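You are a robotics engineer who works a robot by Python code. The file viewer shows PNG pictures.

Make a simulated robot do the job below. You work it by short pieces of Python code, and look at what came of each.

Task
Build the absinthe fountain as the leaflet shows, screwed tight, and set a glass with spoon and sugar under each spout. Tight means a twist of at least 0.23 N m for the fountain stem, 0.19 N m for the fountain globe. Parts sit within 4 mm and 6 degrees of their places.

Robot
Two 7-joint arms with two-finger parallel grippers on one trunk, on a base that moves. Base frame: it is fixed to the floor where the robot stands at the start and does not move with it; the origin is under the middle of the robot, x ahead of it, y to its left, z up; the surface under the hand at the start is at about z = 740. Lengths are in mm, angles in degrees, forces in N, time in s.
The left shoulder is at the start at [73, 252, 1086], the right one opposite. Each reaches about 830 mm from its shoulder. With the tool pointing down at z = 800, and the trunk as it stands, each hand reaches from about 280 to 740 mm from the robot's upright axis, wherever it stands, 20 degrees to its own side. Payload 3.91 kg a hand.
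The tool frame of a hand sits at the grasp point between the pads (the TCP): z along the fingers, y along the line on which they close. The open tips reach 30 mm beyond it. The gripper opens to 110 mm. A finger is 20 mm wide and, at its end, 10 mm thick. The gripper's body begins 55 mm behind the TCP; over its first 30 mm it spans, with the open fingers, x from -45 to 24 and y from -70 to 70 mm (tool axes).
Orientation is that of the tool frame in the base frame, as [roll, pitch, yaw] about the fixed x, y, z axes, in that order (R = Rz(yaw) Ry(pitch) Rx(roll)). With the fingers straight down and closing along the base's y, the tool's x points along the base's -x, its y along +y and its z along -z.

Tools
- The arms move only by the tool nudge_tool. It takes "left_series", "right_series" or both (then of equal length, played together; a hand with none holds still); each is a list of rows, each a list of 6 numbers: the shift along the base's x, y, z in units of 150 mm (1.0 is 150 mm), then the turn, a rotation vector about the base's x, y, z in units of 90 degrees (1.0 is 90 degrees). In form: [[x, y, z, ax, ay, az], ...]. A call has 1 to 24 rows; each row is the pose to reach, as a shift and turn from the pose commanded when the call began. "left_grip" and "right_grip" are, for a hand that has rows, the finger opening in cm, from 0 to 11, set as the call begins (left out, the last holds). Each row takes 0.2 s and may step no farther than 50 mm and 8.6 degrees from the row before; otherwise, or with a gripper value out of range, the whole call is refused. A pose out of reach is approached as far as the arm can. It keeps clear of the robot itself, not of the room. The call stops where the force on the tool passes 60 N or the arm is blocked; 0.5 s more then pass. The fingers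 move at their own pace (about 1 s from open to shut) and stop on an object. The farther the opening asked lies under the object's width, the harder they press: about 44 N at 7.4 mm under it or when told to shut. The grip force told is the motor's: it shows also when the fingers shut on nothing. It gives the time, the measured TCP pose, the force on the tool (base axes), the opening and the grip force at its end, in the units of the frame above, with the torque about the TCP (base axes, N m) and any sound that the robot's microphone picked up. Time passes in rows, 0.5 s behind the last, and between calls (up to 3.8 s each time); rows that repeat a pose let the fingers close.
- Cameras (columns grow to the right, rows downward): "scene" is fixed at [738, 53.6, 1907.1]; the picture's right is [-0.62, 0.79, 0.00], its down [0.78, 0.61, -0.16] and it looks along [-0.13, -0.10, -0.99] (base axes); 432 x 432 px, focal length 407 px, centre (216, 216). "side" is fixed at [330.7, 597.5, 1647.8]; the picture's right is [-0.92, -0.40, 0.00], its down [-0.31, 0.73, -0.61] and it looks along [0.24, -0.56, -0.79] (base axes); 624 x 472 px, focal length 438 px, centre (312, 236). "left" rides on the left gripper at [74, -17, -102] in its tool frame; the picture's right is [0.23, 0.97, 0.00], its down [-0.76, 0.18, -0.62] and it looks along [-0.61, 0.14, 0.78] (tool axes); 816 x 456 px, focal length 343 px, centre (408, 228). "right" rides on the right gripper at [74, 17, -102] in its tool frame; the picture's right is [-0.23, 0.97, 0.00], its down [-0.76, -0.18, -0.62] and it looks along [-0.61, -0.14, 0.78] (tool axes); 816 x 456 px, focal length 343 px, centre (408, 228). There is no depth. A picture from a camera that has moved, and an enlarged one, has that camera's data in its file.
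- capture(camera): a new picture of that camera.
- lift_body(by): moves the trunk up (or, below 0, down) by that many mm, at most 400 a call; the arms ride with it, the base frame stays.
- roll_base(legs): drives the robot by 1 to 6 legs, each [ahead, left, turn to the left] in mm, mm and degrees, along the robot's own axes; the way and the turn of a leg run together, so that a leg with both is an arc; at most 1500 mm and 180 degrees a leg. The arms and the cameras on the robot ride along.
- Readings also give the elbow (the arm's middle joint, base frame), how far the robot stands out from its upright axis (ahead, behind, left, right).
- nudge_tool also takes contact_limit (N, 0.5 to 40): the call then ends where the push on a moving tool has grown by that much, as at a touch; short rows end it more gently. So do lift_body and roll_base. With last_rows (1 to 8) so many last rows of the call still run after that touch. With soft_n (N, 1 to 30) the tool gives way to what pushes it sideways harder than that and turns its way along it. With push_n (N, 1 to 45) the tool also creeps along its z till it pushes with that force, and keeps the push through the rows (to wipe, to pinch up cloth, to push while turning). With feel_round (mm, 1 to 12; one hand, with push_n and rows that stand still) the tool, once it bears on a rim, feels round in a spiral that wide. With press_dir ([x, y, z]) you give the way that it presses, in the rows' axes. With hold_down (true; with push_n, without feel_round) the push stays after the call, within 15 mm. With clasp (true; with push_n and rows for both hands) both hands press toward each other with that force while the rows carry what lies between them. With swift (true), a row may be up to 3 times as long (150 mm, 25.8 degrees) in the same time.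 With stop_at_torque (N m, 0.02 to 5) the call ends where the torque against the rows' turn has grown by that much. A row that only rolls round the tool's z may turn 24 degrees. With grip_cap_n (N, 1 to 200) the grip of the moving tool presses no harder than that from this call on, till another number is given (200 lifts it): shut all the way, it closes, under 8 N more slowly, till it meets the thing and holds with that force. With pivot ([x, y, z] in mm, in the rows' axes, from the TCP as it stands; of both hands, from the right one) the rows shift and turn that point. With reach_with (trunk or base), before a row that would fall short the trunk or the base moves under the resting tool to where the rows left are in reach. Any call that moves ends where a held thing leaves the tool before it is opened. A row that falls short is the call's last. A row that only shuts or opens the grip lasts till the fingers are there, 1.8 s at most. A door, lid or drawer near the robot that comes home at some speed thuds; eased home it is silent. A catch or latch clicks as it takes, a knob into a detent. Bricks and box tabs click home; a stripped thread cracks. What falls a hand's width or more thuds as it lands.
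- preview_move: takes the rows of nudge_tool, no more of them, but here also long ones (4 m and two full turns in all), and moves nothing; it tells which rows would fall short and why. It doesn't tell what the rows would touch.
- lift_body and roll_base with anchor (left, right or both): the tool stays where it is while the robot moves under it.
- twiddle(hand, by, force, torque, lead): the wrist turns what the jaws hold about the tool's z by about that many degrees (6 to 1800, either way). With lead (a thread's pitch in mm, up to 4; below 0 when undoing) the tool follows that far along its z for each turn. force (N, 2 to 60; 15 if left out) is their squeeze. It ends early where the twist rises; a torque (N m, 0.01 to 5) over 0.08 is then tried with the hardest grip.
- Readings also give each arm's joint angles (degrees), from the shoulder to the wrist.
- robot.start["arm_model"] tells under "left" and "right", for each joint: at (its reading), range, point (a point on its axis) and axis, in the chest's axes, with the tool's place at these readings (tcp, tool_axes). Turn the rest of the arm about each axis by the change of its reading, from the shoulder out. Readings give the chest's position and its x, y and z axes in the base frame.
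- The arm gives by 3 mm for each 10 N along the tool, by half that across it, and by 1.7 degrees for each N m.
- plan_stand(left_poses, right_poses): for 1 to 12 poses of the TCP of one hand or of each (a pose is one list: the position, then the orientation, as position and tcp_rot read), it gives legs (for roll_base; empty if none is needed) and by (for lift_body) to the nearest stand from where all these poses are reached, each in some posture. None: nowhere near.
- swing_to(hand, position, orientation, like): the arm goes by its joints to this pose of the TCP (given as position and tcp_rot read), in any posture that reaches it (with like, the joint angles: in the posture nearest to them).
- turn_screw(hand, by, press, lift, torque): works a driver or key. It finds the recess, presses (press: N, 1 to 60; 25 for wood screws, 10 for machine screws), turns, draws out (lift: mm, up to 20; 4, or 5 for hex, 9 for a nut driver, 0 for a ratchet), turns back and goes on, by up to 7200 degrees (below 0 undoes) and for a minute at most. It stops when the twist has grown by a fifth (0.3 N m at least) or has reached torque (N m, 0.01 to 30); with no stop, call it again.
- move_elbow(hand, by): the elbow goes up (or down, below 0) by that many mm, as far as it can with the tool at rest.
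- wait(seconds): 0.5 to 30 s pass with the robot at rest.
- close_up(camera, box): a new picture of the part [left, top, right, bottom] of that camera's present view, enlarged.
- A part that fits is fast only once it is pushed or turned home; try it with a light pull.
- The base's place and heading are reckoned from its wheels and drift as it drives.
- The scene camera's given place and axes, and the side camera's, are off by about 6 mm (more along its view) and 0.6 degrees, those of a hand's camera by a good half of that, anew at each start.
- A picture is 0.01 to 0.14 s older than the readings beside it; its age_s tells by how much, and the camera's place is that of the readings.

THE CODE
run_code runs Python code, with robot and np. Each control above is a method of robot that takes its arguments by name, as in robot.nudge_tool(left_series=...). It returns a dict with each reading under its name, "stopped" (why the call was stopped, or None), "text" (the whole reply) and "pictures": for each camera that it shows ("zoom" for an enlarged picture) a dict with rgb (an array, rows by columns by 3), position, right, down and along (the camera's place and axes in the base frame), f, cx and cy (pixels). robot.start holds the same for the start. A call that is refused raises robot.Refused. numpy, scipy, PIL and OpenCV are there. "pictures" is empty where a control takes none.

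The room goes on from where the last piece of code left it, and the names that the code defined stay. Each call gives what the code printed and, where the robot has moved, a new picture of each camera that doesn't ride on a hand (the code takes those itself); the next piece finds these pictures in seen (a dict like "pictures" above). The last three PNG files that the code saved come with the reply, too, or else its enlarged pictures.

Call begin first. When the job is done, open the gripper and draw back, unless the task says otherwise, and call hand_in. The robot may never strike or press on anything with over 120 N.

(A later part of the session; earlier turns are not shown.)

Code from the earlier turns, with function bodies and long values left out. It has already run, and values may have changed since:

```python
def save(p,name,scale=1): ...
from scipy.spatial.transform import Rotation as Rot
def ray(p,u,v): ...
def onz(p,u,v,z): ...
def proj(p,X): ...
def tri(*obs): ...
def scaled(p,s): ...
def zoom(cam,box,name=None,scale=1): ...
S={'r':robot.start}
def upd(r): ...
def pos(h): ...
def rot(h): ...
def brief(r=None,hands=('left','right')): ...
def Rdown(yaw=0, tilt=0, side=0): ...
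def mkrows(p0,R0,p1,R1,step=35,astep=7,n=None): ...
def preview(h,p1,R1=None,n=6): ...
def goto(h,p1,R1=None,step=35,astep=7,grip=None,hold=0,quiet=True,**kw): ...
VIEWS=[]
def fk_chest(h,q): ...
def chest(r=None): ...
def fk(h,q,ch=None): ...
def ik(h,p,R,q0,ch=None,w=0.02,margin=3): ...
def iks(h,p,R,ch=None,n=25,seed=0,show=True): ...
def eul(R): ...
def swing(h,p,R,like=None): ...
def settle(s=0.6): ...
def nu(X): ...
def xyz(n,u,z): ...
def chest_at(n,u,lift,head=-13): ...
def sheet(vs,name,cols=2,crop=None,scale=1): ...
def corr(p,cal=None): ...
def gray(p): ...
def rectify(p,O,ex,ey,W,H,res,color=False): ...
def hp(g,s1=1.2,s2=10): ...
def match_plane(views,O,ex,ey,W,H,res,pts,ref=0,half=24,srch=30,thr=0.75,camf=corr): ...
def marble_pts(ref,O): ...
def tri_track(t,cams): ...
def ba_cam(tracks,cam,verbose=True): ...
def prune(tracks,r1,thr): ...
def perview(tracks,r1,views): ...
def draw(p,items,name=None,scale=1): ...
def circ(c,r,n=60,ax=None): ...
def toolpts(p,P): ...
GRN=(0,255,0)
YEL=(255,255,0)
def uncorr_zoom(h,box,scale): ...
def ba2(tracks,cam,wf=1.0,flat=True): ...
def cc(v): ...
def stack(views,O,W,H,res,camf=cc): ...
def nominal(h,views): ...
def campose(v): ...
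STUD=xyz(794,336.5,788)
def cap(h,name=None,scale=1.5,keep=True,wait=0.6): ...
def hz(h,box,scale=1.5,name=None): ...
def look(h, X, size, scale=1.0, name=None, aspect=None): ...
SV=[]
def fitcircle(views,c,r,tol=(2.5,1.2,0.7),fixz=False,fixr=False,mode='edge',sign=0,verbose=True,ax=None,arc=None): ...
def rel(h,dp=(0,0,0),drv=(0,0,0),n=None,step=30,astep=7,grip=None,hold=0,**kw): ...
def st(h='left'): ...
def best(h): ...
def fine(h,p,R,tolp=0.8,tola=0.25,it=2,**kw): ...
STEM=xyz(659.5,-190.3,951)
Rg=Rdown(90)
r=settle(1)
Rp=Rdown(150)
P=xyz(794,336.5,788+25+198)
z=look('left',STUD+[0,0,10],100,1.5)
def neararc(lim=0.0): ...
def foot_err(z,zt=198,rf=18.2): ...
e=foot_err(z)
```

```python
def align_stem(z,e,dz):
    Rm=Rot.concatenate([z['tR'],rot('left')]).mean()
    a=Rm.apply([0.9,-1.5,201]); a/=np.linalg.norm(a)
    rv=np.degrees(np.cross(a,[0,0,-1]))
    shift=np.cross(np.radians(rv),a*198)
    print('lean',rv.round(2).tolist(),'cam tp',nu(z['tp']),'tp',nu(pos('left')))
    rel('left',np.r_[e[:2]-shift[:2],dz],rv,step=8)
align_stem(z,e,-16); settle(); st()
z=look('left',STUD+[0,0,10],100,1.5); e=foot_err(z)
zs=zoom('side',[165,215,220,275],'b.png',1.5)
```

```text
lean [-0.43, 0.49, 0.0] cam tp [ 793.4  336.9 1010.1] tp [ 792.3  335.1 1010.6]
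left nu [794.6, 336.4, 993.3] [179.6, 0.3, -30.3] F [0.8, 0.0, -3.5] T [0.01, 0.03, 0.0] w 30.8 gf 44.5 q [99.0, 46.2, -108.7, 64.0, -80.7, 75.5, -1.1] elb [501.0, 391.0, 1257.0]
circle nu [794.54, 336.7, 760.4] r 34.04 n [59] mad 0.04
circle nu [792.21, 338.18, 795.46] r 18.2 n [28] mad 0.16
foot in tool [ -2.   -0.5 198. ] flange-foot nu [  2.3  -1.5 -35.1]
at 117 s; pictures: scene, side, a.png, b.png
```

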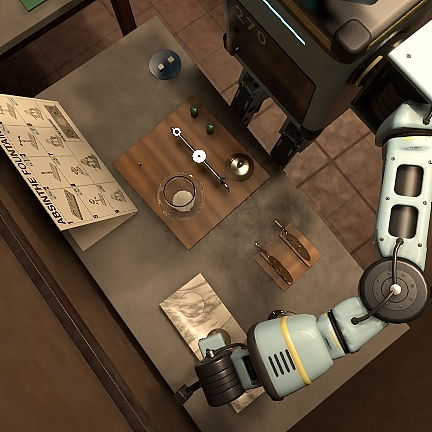

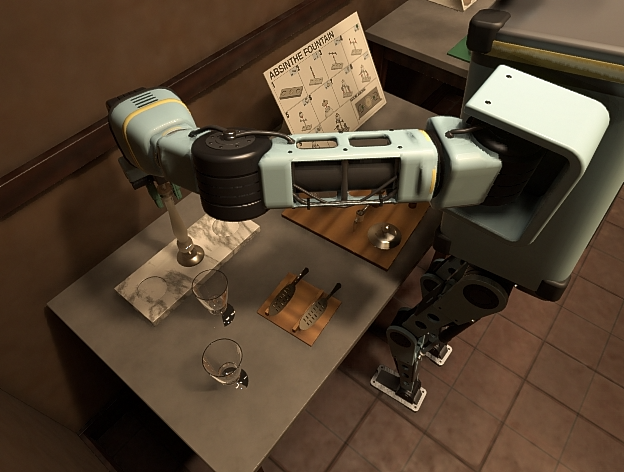

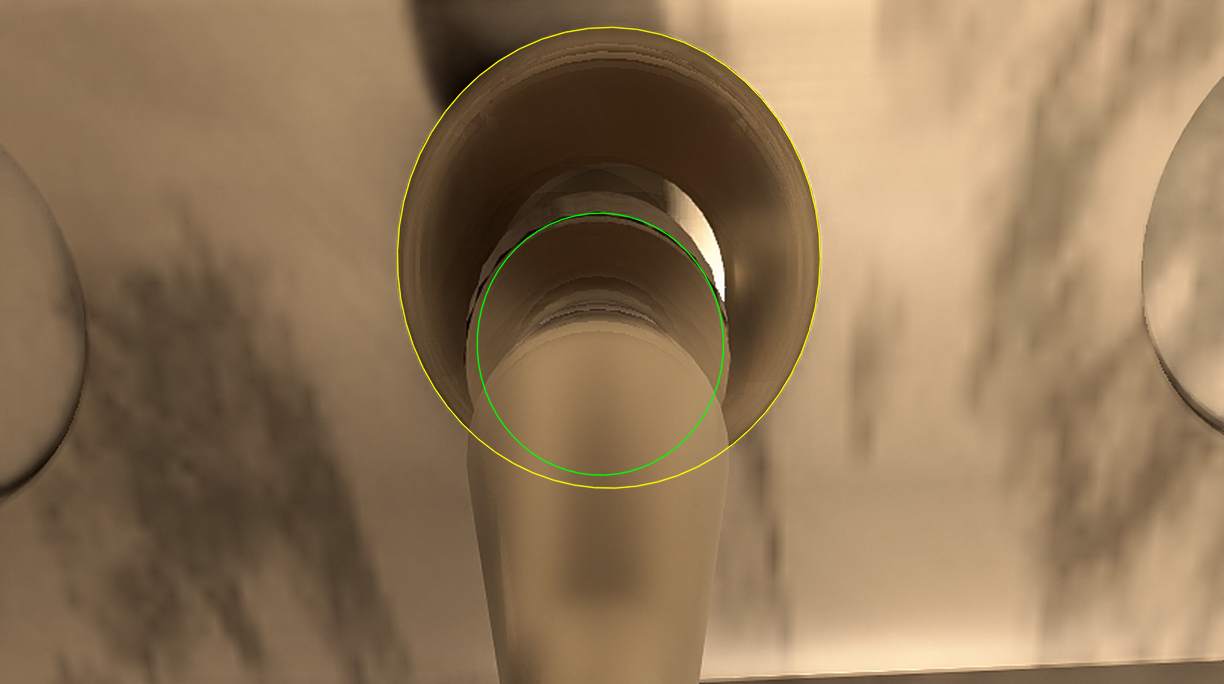

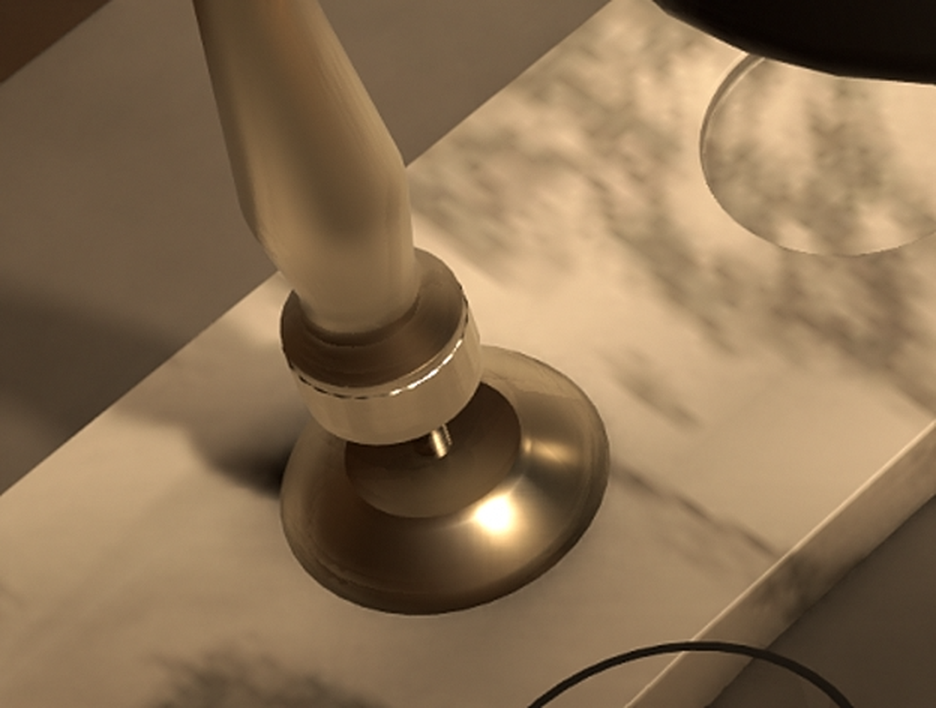

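```python
def foot_err2(z):
    fl,_=fitcircle([z],xyz(794,336.5,760.4),34,fixz=True,arc=neararc(-0.6))
    fo=toolpts(z,[0.6,-1.6,198]); print('flange-foot nu',nu(fl-fo))
    draw(z,[(circ(fo,18.2),GRN,'line'),(circ(toolpts(z,[0.6,-1.5,182]),18.2),GRN,'line'),(circ(fl,34),YEL,'line')],'a.png')
    return fl-fo
e=foot_err2(z)
```

```text
circle nu [794.54, 336.7, 760.4] r 34.04 n [59] mad 0.04
flange-foot nu [ -0.5  -1.7 -35. ]
at 117 s; pictures: a.png
```

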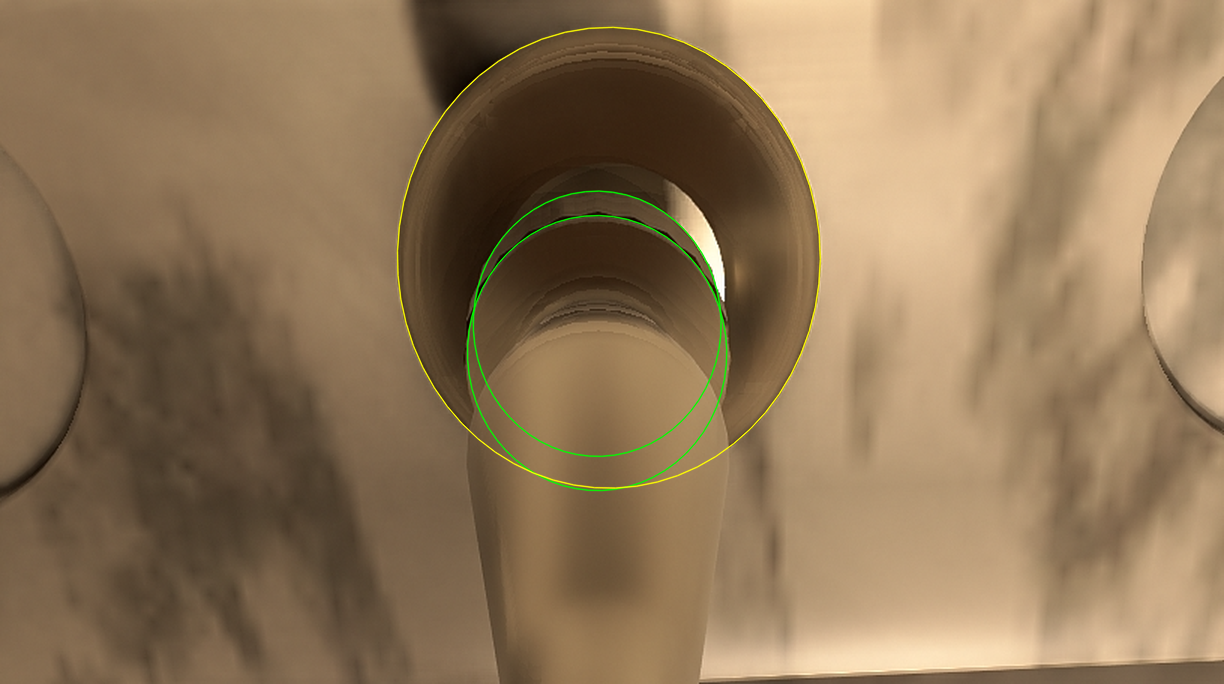

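```python
rel('left',np.r_[e[:2],-3],hold=2); settle(); st()
z=look('left',STUD+[0,0,10],100,1.5); e=foot_err2(z)
if np.linalg.norm(e[:2])>0.6:
    rel('left',np.r_[e[:2],-1],hold=2); settle(); st()
    z=look('left',STUD+[0,0,10],100,1.5); e=foot_err2(z)
r=rel('left',[0,0,-16],n=16,contact_limit=3); r=settle(1); st(); print(r['left_mean force'])
z=look('left',STUD+[0,0,10],100,1.5); e=foot_err2(z)
zs=zoom('side',[165,215,220,275],'b.png',1.5)
```

```text
left nu [794.2, 334.5, 990.4] [179.6, 0.3, -30.3] F [-0.4, -0.7, -3.3] T [-0.02, 0.02, -0.01] w 30.8 gf 43.5 q [98.6, 46.1, -108.7, 64.2, -80.9, 75.0, -0.7] elb [499.0, 393.0, 1257.0]
circle nu [794.03, 336.34, 760.4] r 34.06 n [57] mad 0.03
flange-foot nu [ -0.    0.5 -31.5]
left nu [795.7, 333.0, 974.3] [179.7, 0.4, -30.2] F [0.2, -0.6, -2.9] T [0.0, -0.02, 0.0] w 30.8 gf 43.7 q [96.8, 45.2, -108.7, 62.9, -81.1, 73.5, -1.1] elb [506.0, 389.0, 1250.0]
[0.22, 0.17, -3.53]
circle nu [794.48, 336.79, 760.4] r 33.94 n [59] mad 0.03
flange-foot nu [ -1.    1.4 -14.3]
at 123 s; pictures: scene, side, a.png, b.png
```

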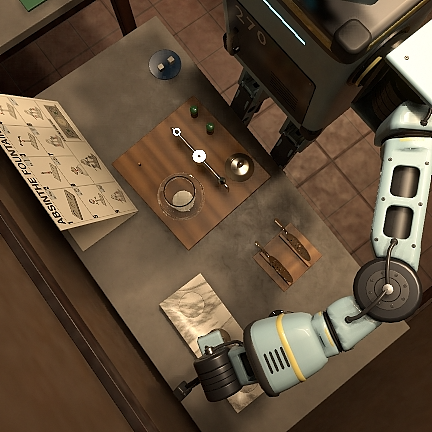

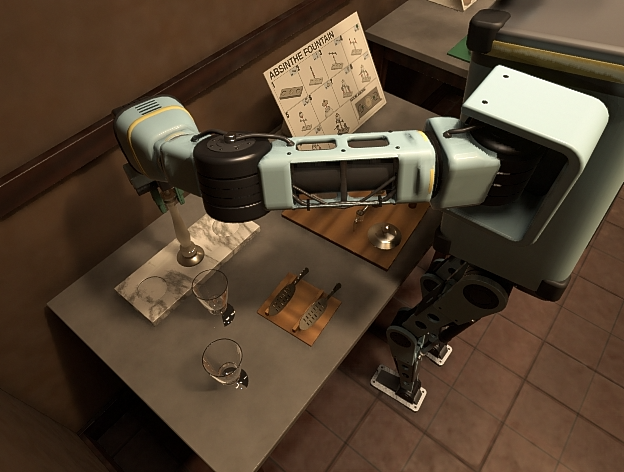

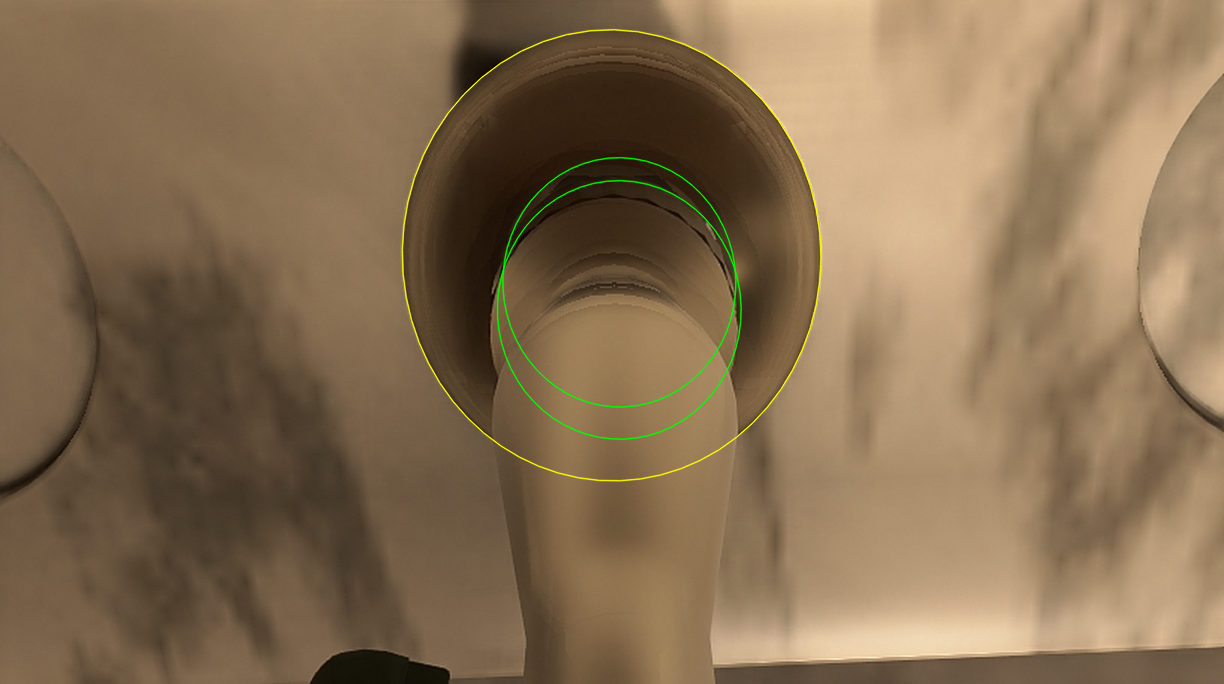

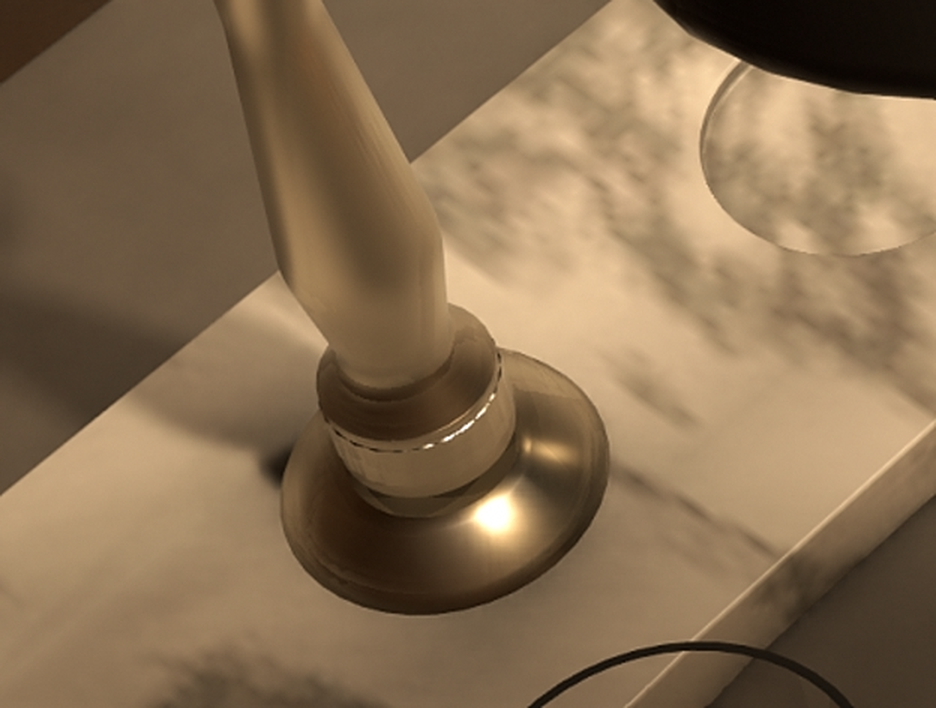

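```python
r=rel('left',[0,0,-6],n=12,contact_limit=4); r=settle(1); st(); print(r['left_mean force'])
p0,R0=best('left'); print(nu(p0),eul(R0))
zs=zoom('side',[165,215,220,275],'b.png',1.5)
```

```text
STOP: stopped in row 6 (left hand): the force on the tool changed by as much as was asked; the commanded pose now lies on the row's line, as far along as the tool got
left nu [793.5, 336.5, 972.0] [179.7, 0.4, -30.2] F [-5.2, 3.9, -3.6] T [0.01, -0.09, 0.0] w 30.8 gf 44.3 q [96.7, 45.6, -108.8, 63.3, -81.3, 73.4, -1.0] elb [502.0, 390.0, 1248.0]
[-5.19, 3.41, -3.67]
[793.1 336.1 972.1] [179.79222823689983, 0.41741278248825087, -30.21213199567952]
at 127 s; pictures: scene, side, b.png
```

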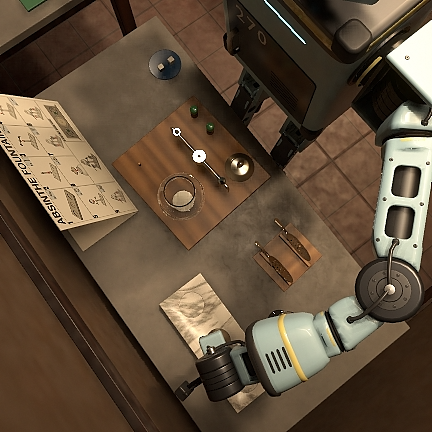

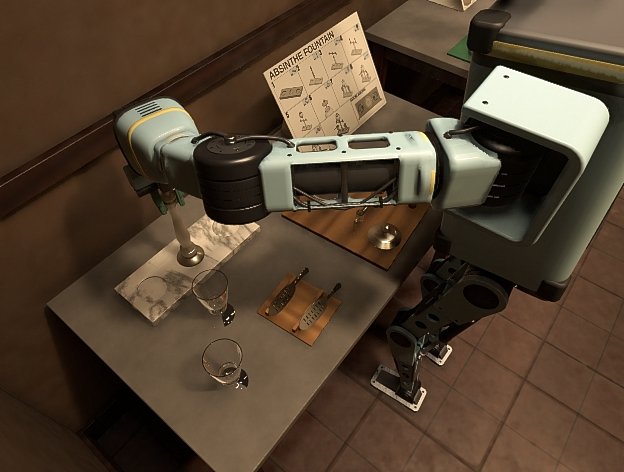

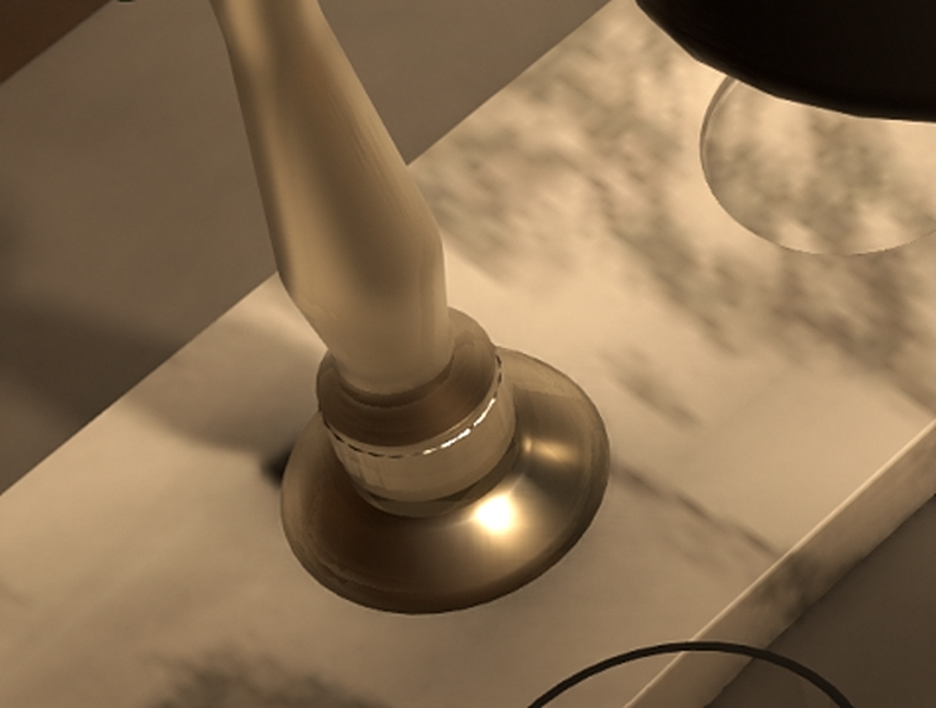

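```python
def meanF(h='left',s=1.0):
    r=settle(s); return np.array(r[h+'_mean force'])
rv=(Rdown(149.8)*R0.inv()).as_rotvec(degrees=True); print(rv.round(2).tolist())
F=meanF(); rel('left',np.r_[F[:2]*0.2,0],rv,hold=2); F=meanF(); print(F); st()
for i in range(2):
    if np.linalg.norm(F[:2])>1.5:
        rel('left',np.r_[F[:2]*0.2,0],hold=2); F=meanF(); print(F); st()
r=rel('left',[0,0,-0.3],[0,0,-60],n=12,stop_at_torque=0.15); F=meanF(); print(F); st()
```

```text
[-0.03, -0.47, 0.01]
[-2.9  4.5 -3.2]
left nu [793.4, 336.5, 972.0] [179.8, 0.3, -30.2] F [-3.7, 5.4, -3.3] T [0.12, 0.01, -0.05] w 30.8 gf 44.0 q [96.8, 45.8, -108.8, 63.6, -81.4, 73.3, -0.8] elb [503.0, 390.0, 1250.0]
[ 0.2  2.5 -4.4]
left nu [793.3, 336.5, 972.0] [179.8, 0.2, -30.2] F [0.8, 3.9, -4.2] T [0.14, 0.02, 0.0] w 30.8 gf 43.8 q [96.8, 46.0, -108.8, 63.9, -81.5, 73.2, -0.7] elb [503.0, 394.0, 1248.0]
[ 1.9  1.7 -2.3]
left nu [793.2, 336.5, 972.0] [179.9, 0.1, -30.2] F [0.8, 2.4, -2.8] T [0.12, 0.02, 0.01] w 30.8 gf 44.0 q [96.8, 46.1, -108.7, 64.1, -81.5, 73.1, -0.6] elb [498.0, 392.0, 1250.0]
[ 3.6  2.7 -2.9]
left nu [794.1, 336.3, 971.7] [179.9, -0.1, -89.9] F [4.3, 3.3, -2.3] T [0.03, 0.0, 0.03] w 30.8 gf 43.7 q [95.0, 46.4, -105.2, 63.8, -83.7, 74.4, -60.4] elb [499.0, 393.0, 1243.0]
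at 136 s; pictures: scene, side
```

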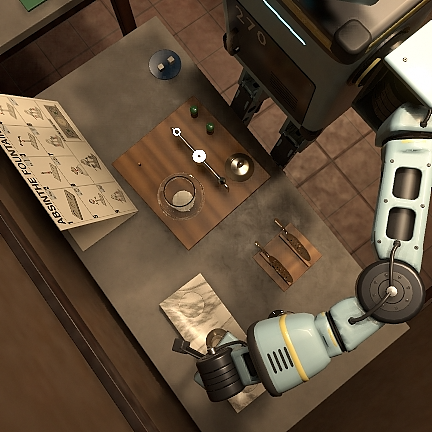

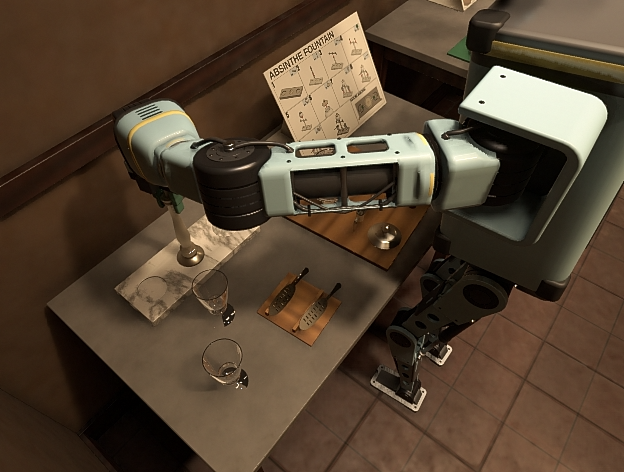

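```python
rel('left',np.r_[F[:2]*0.2,0],hold=2); F=meanF(); print(F)
r=upd(robot.twiddle(hand='left',by=720,force=20,torque=0.12,lead=1.25)); print(r['text'])
zs=zoom('side',[165,215,220,275],'b.png',1.5)
```

```text
[ 2.2  2.4 -0.6]
t: 185.9
left_position: [847.9, 147.7, 971.1]
left_tcp_rot: [179.0, 0.0, -90.0]
left_wrist_force: [-0.2, -0.3, -0.4]
left_mean force: [-0.27, 0.02, 0.05]
left_ft_torque: [0.02, -0.03, -0.03]
left_grip_width: 48.4
left_finger_force: 0.1
left_joint angles: [81.7, 45.8, -80.0, 62.2, -98.4, 85.0, -61.3]
left_elbow: [569.9, 269.6, 1199.6]
right_position: [394.1, -622.9, 1249.4]
right_tcp_rot: [179.9, 0.2, 130.2]
right_wrist_force: [0.1, 0.6, -0.6]
right_mean force: [0.11, 0.12, -0.07]
right_ft_torque: [-0.01, -0.02, 0.0]
right_grip_width: 109.8
right_finger_force: 0.1
right_joint angles: [159.2, 85.4, -120.0, 119.5, -69.2, 115.1, -105.6]
right_elbow: [132.9, -712.6, 1298.7]
trunk travel left (down, up): [-514.0, 1.0]
robot x, y, heading: [221.6, -134.9, -12.9]
stands out: [608.0, 280.0, 538.0, 650.0]
chest position: [207.5, -131.1, 1263.1]
chest axes: [[0.9675, -0.2209, -0.1229], [0.2226, 0.9749, 0.0], [0.1199, -0.0274, 0.9924]]
fingers rolled: 720.0
strokes: 6
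at 186 s; pictures: scene, side, b.png
```

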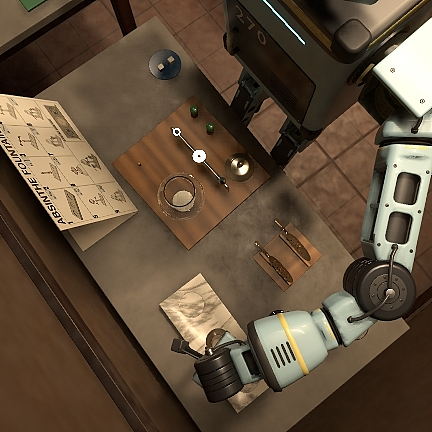

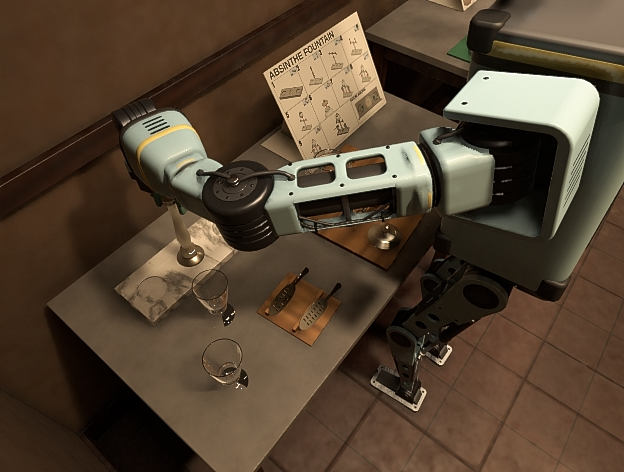

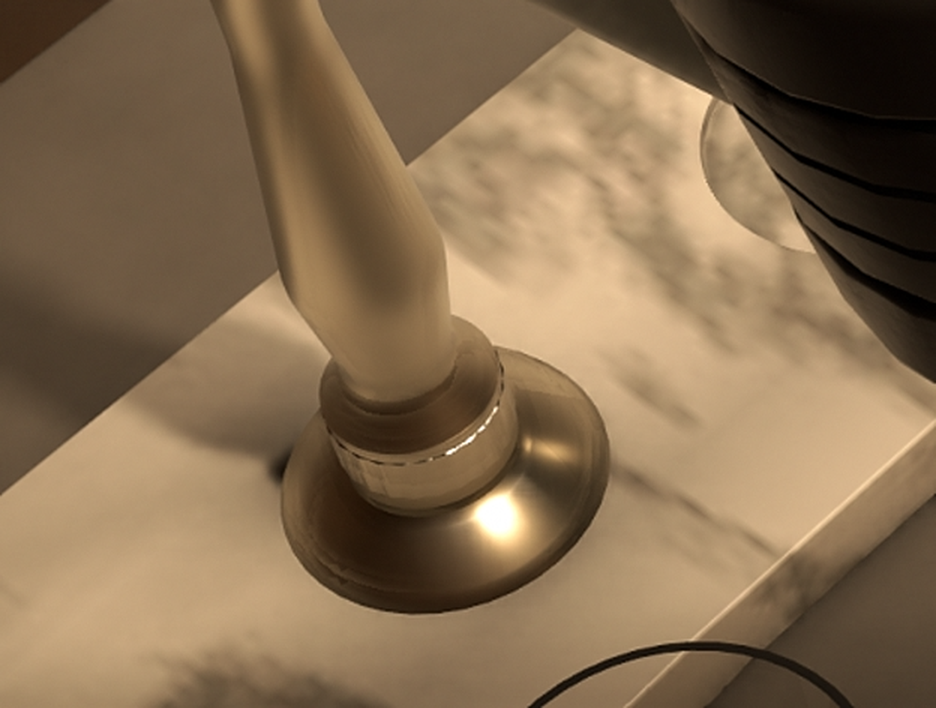

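```python
fine('left',xyz(793.6,336.5,970),Rdown(90)); st()
r=upd(robot.twiddle(hand='left',by=720,force=20,torque=0.12,lead=1.25)); print(r['text'].split('chest axes')[1]); st()
zs=zoom('side',[165,215,220,275],'b.png',1.5)
```

```text
left nu [792.8, 336.8, 969.7] [-179.9, 0.3, -89.9] F [0.7, -0.5, -0.4] T [0.0, -0.03, -0.02] w 48.4 gf 0.1 q [81.4, 46.7, -80.1, 63.6, -99.1, 84.0, -60.6] elb [493.0, 394.0, 1195.0]
: [[0.9675, -0.2209, -0.1229], [0.2226, 0.9749, 0.0], [0.1199, -0.0274, 0.9924]]
fingers rolled: 633.0
strokes: 7
stopped: the twist at the wrist rose to the torque asked for
left nu [794.7, 334.7, 967.3] [-179.0, -0.4, -11.1] F [0.1, 0.0, 0.7] T [0.02, 0.01, 0.0] w 48.4 gf 0.1 q [75.2, 45.3, -68.4, 64.1, -107.1, 88.2, 17.9] elb [490.0, 392.0, 1176.0]
at 242 s; pictures: scene, side, b.png
```

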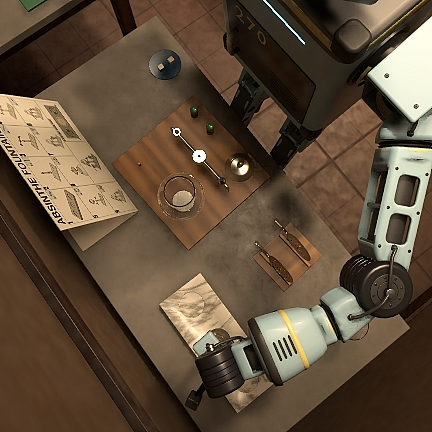

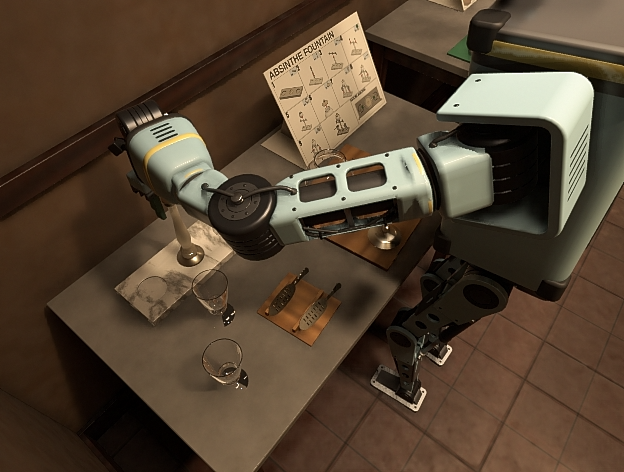

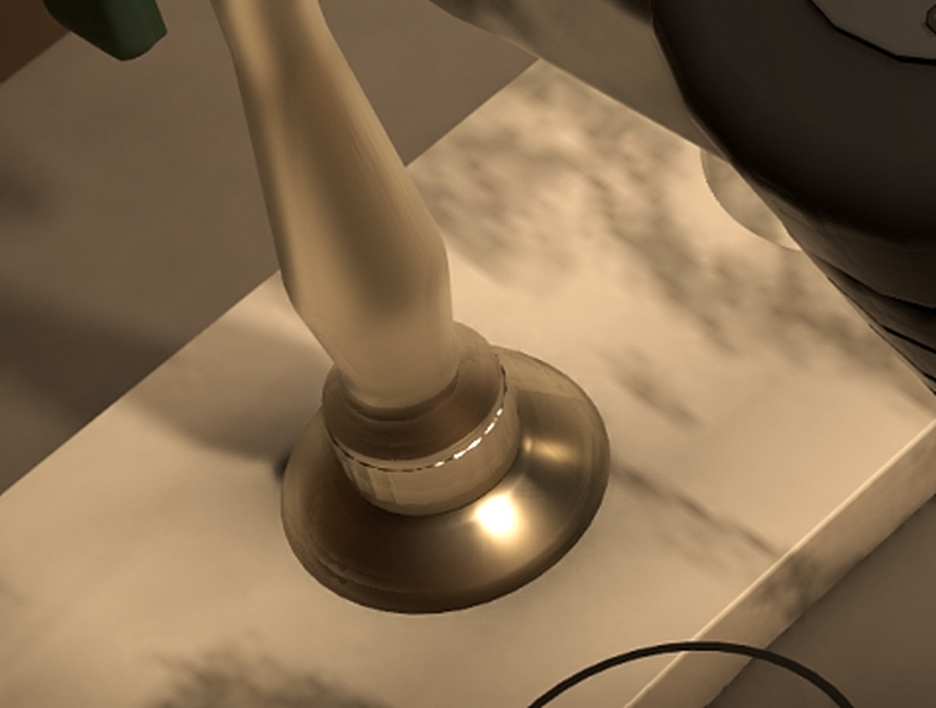

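```python
def meanFT(h='left',n=5):
    Fs=[];Ts=[]
    for i in range(n):
        r=settle(0.5); Fs.append(r[h+'_mean force'] if h+'_mean force' in r else r[h+'_wrist_force']); Ts.append(r[h+'_ft_torque'])
    return np.mean(Fs,0),np.mean(Ts,0)
fine('left',xyz(793.6,336.5,968),Rdown(168))
z=look('left',xyz(794,336.5,971),70,1.5)
c,r_=fitcircle([z],xyz(794,336.5,971),16.3,fixr=True); it=z['tR'].inv().apply(c-z['tp']); print('in tool',it)
draw(z,[(circ(c,r_),GRN,'line')],'a.png')
F0,T0=meanFT(); print('free',F0,T0.round(3).tolist())
```

```text
circle nu [792.59, 335.73, 971.75] r 16.3 n [73] mad 0.03
in tool [-0.7  3.  -3.5]
free [ 0.1  0.  -0.1] [-0.002, -0.002, -0.012]
at 247 s; pictures: scene, side, a.png
```

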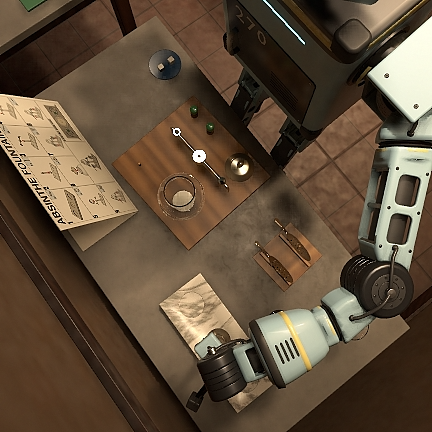

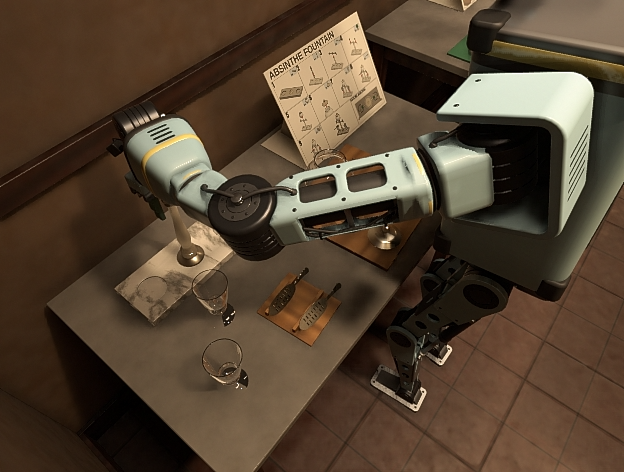

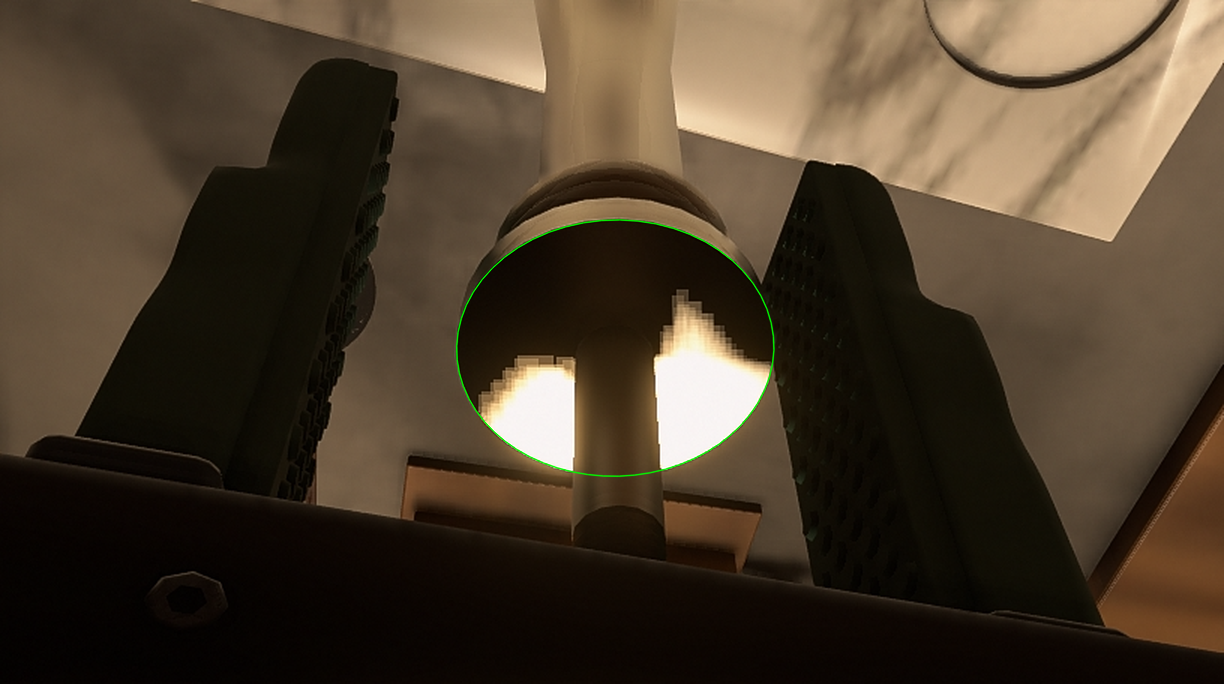

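```python
def centre_on(h,X,r,size=70,tol=0.6,it=3,want=None,fixr=True,**kw):
    for i in range(it):
        settle(); z=look(h,X,size,1.5)
        c,r_=fitcircle([z],X,r,fixr=fixr,fixz=not fixr,verbose=False,**kw); t=z['tR'].inv().apply(c-z['tp']); print('in tool',t,'nu',nu(c),'r',round(r_,2))
        e=t[:2]-(0 if want is None else np.asarray(want))
        if np.linalg.norm(e)<tol or i==it-1: break
        rel(h,z['tR'].apply([e[0],e[1],0]),hold=2)
    draw(z,[(circ(c,r_),GRN,'line')],'a.png')
    return z,c
z,c=centre_on('left',xyz(793.5,336.3,971.7),16.3)
rel('left',grip=0,hold=3); F,T=meanFT(); print(F,T.round(3).tolist()); st()
for i in range(12):
    r=rel('left',[0,0,0],[0,0,-2],n=2,hold=1); F,T=meanFT(n=3); print(i,S['r']['left_tcp_rot'],F,T.round(3).tolist())
    if T[2]>0.30: break
```

```text
in tool [-0.8  2.8 -3.3] nu [792.6 335.7 971.6] r 16.3
in tool [-0.6 -0.2 -3.3] nu [792.3 335.2 971.4] r 16.3
in tool [-0.5 -0.2 -3.3] nu [792.2 335.2 971.4] r 16.3
[ 2.4  1.3 -0.1] [-0.016, 0.01, -0.014]
left nu [792.8, 335.8, 968.9] [-179.8, 0.2, -12.1] F [2.2, 1.4, -0.2] T [-0.01, -0.02, -0.01] w 30.8 gf 44.1 q [75.3, 45.3, -68.2, 63.6, -106.3, 88.7, 16.5] elb [490.0, 389.0, 1175.0]
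0 [-179.7, 0.1, -13.4] [2.4 1.8 2.1] [0.003, 0.033, 0.213]
1 [-179.8, 0.2, -15.1] [0.7 2.6 0.1] [-0.003, -0.01, 0.247]
2 [-179.8, 0.2, -17.5] [2.3 1.7 0. ] [-0.02, 0.013, 0.29]
3 [-179.8, 0.2, -19.2] [1.8 1.9 2.1] [0.0, 0.027, 0.327]
at 263 s; pictures: scene, side, a.png
```

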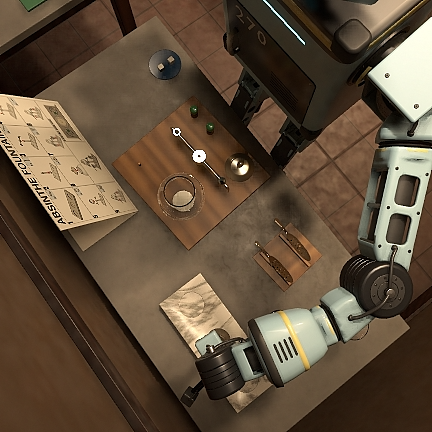

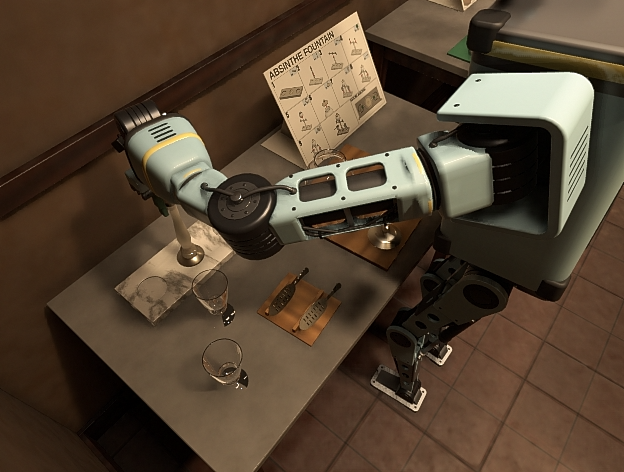

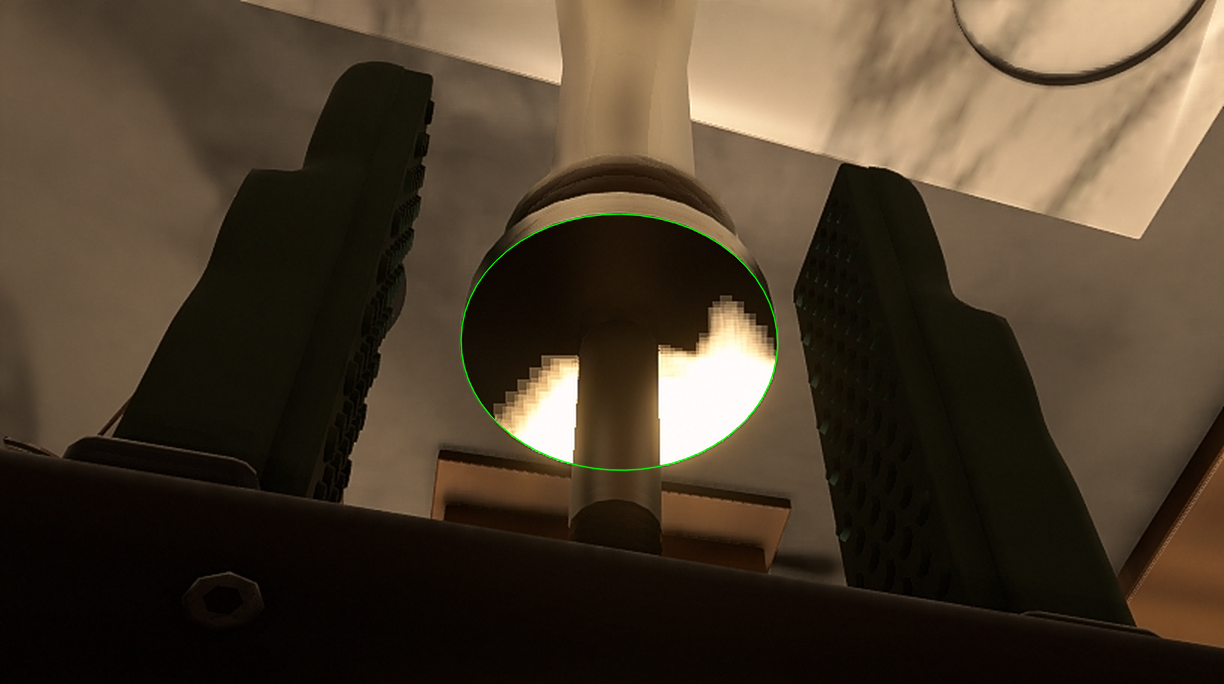

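```python
rel('left',[0,0,0],[0,0,0.7],n=1); rel('left',grip=7,hold=3)
rel('left',[0,0,140]); st()
goto('left',xyz(640,100,1110),Rdown(100))
HUB=xyz(518.3,-86.4,810)
MV=[];n0=len(VIEWS)
for p,R in [(xyz(540,-60,1010),Rdown(140)),(xyz(500,-170,980),Rdown(80)),(xyz(520,-110,930),Rdown(80))]:
    t=preview('left',p,R)
    if 'every row' not in t: print(t); continue
    r=goto('left',p,R); v=cap('left'); MV.append(look('left',HUB,170,1.5)); st()
    if r['stopped']: break
sheet(VIEWS[n0:],'a.png',2,300); sheet(MV,'b.png',1,None,0.8)
```

```text
left nu [792.3, 333.6, 1110.2] [-179.8, 0.2, -19.2] F [-0.4, -0.8, -0.5] T [0.02, 0.01, -0.01] w 69.4 gf 0.1 q [88.2, 46.5, -65.8, 67.1, -103.0, 104.0, 11.5] elb [497.0, 393.0, 1236.0]
goto left err [-1.  -2.1  3.3] 0.67

left nu [540.6, -57.3, 1006.7] [179.8, 0.3, -39.7] F [0.4, 0.2, 0.2] T [-0.01, 0.0, 0.02] w 69.4 gf 0.0 q [78.4, 18.4, -84.0, 119.1, -105.2, 98.4, 71.9] elb [560.0, 247.0, 1158.0]
left nu [500.1, -170.7, 979.0] [179.8, 0.0, -100.0] F [-0.4, -0.2, 0.0] T [-0.02, 0.0, 0.02] w 69.4 gf 0.1 q [80.6, -1.8, -92.7, 106.1, -106.2, 92.3, 20.8] elb [567.0, 134.0, 1166.0]
goto left err [ 0.4  0.1 -3.3] 0.3

left nu [519.6, -110.3, 933.4] [179.8, -0.1, -100.1] F [0.3, 0.1, -0.1] T [0.03, 0.0, 0.01] w 69.4 gf 0.0 q [77.8, 9.1, -97.2, 111.0, -111.2, 87.4, 16.5] elb [565.0, 195.0, 1149.0]
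at 275 s; pictures: scene, side, a.png, b.png
```

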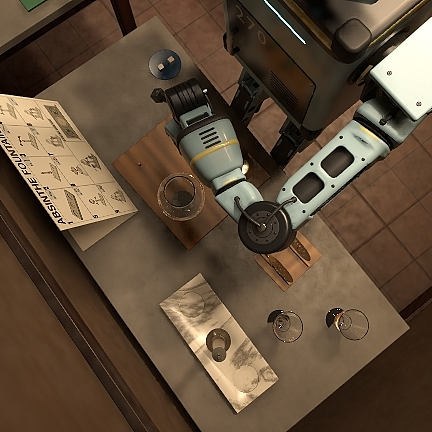

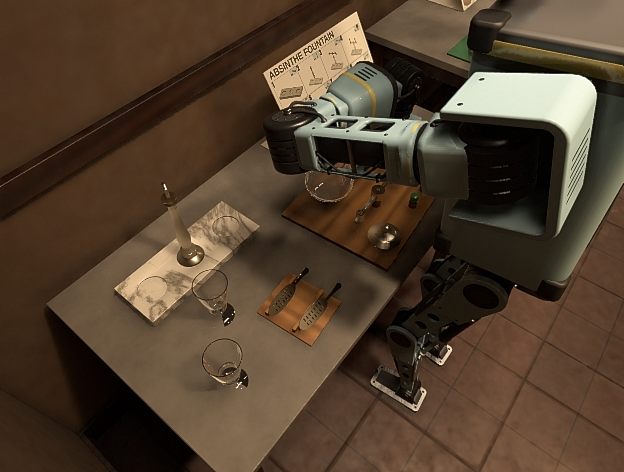

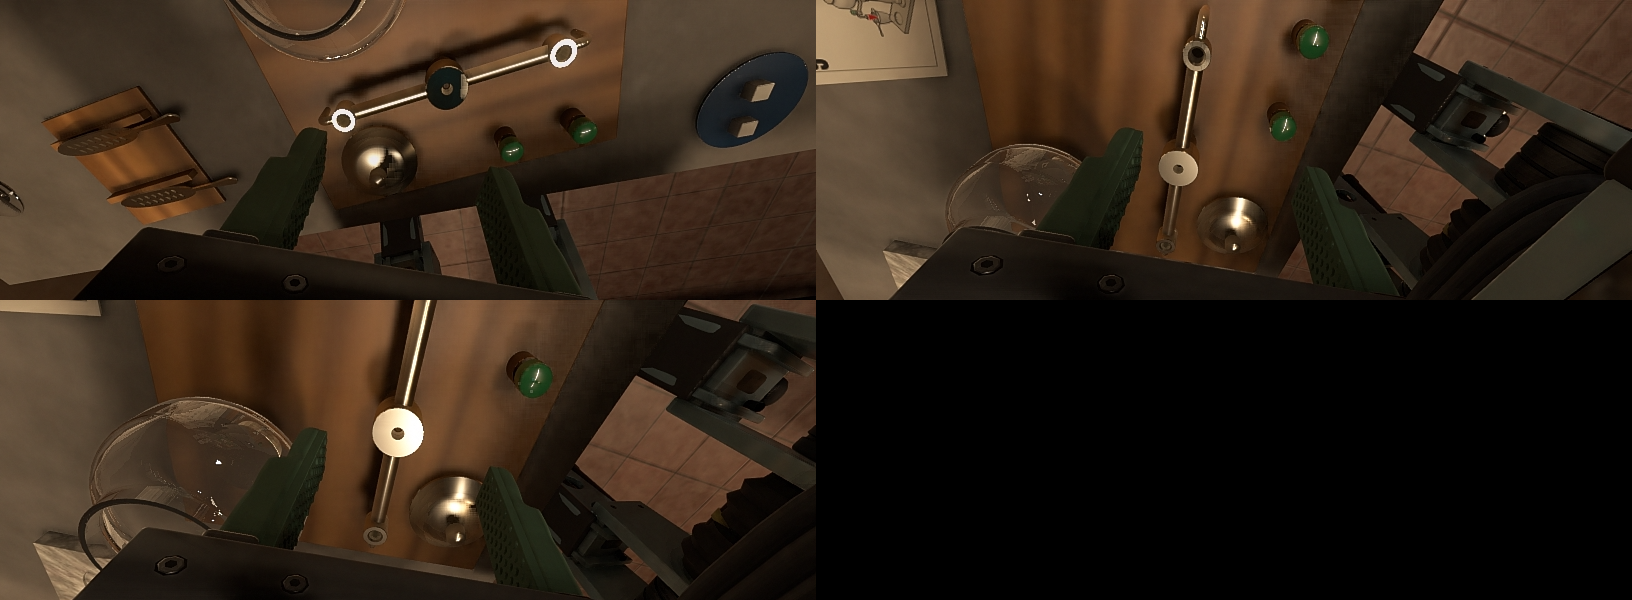

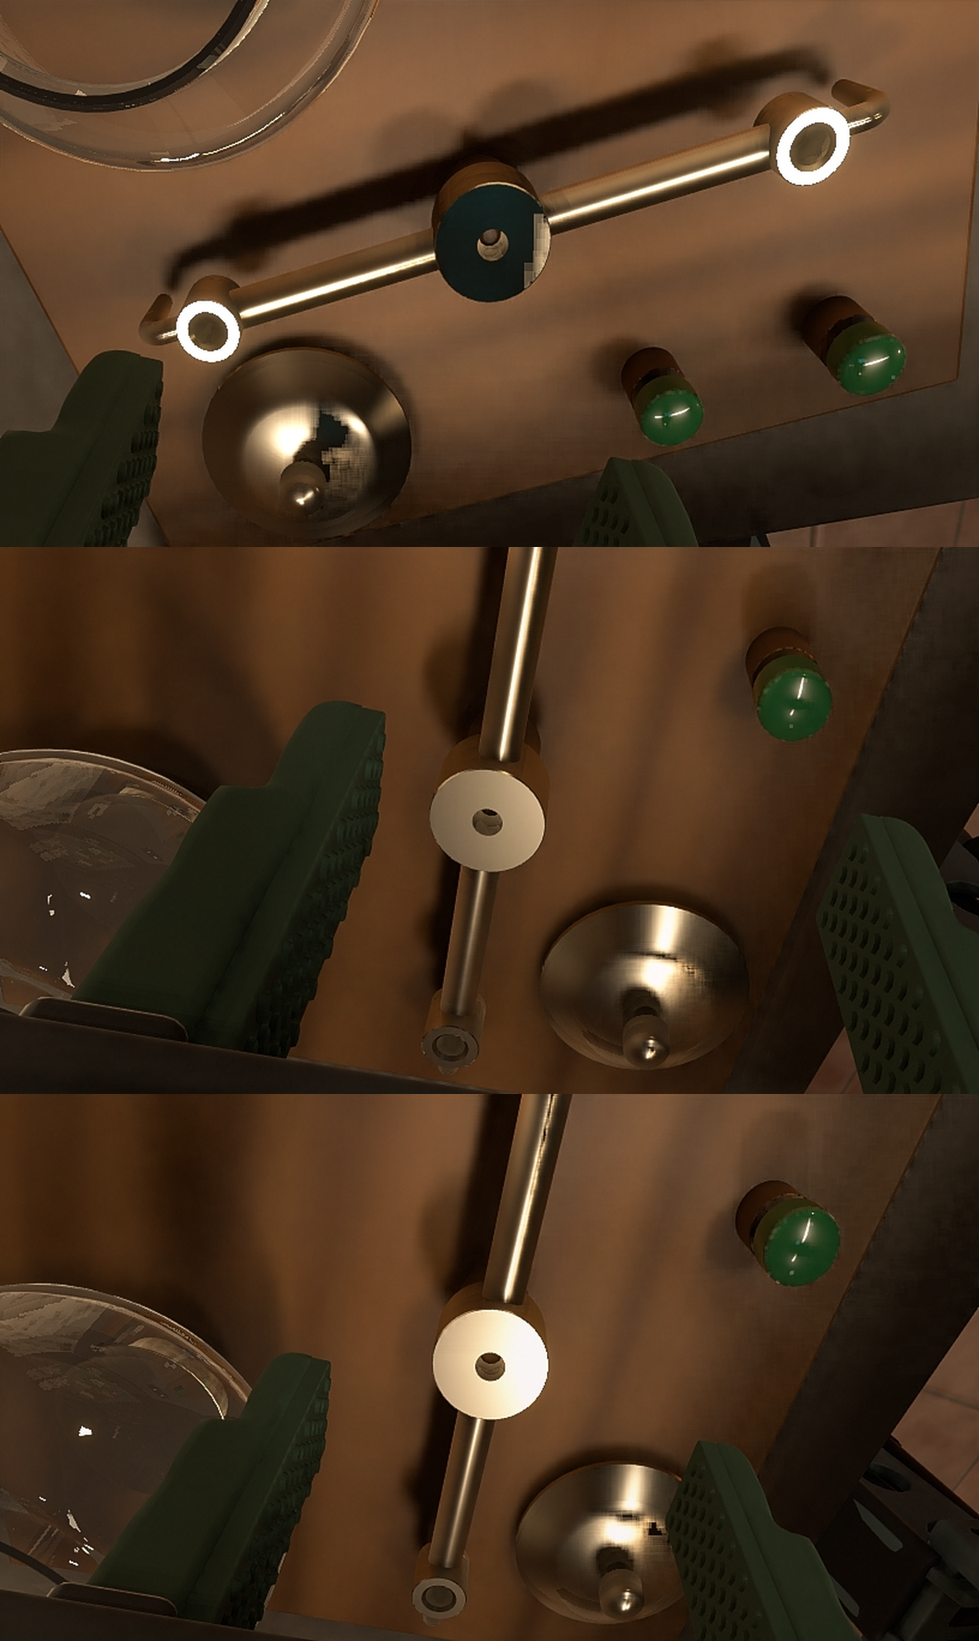

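```python
hub,rh=fitcircle(MV,HUB,18.5)
t1,e=tri((MV[0],812/.8,146/.8),(SV[1],1461-816,219),(SV[2],226,758-456)); print(nu(t1),e)
t2,e=tri((MV[0],208/.8,331/.8),(MV[1],450/.8,(1045-547)/.8),(MV[2],439/.8,(1599-1094)/.8)); print(nu(t2),e)
for nm,c in (('t1',t1),('t2',t2)): fitcircle([MV[0]],c,10,fixz=True)
fitcircle([MV[0]],hub,18.5,fixz=True)
goto('left',xyz(560,0,1150),Rdown(110))
Rh=Rdown(167,-90)   # level, fingers ahead, camera on top
print(Rh.as_matrix().round(2))
print(preview('left',xyz(800,100,1250),Rh))
```

```text
circle nu [518.87, -86.99, 811.81] r 17.79 n [61, 86, 62] mad 0.23
[ 524.3 -181.9  811. ] [0.8, 0.8, 0.3]
[513.6   8.  811.1] [0.5, 0.4, 0.9]
circle nu [524.62, -182.31, 810.99] r 10.29 n [89] mad 0.07
circle nu [513.83, 7.93, 811.09] r 10.33 n [89] mad 0.06
circle nu [519.4, -87.07, 811.81] r 17.64 n [70] mad 0.09
[[ 0.  -0.2  1. ]
 [-0.  -1.  -0.2]
 [ 1.  -0.  -0. ]]
left hand would fall short: row 6 (row 6: joint 5 at its end (1 is at the shoulder); short by 41.0 mm and 16.0 degrees; another posture of the arm reaches the last pose; with reach_with the robot looks for a place from which the rows are in reach)
at 277 s; pictures: scene, side
```

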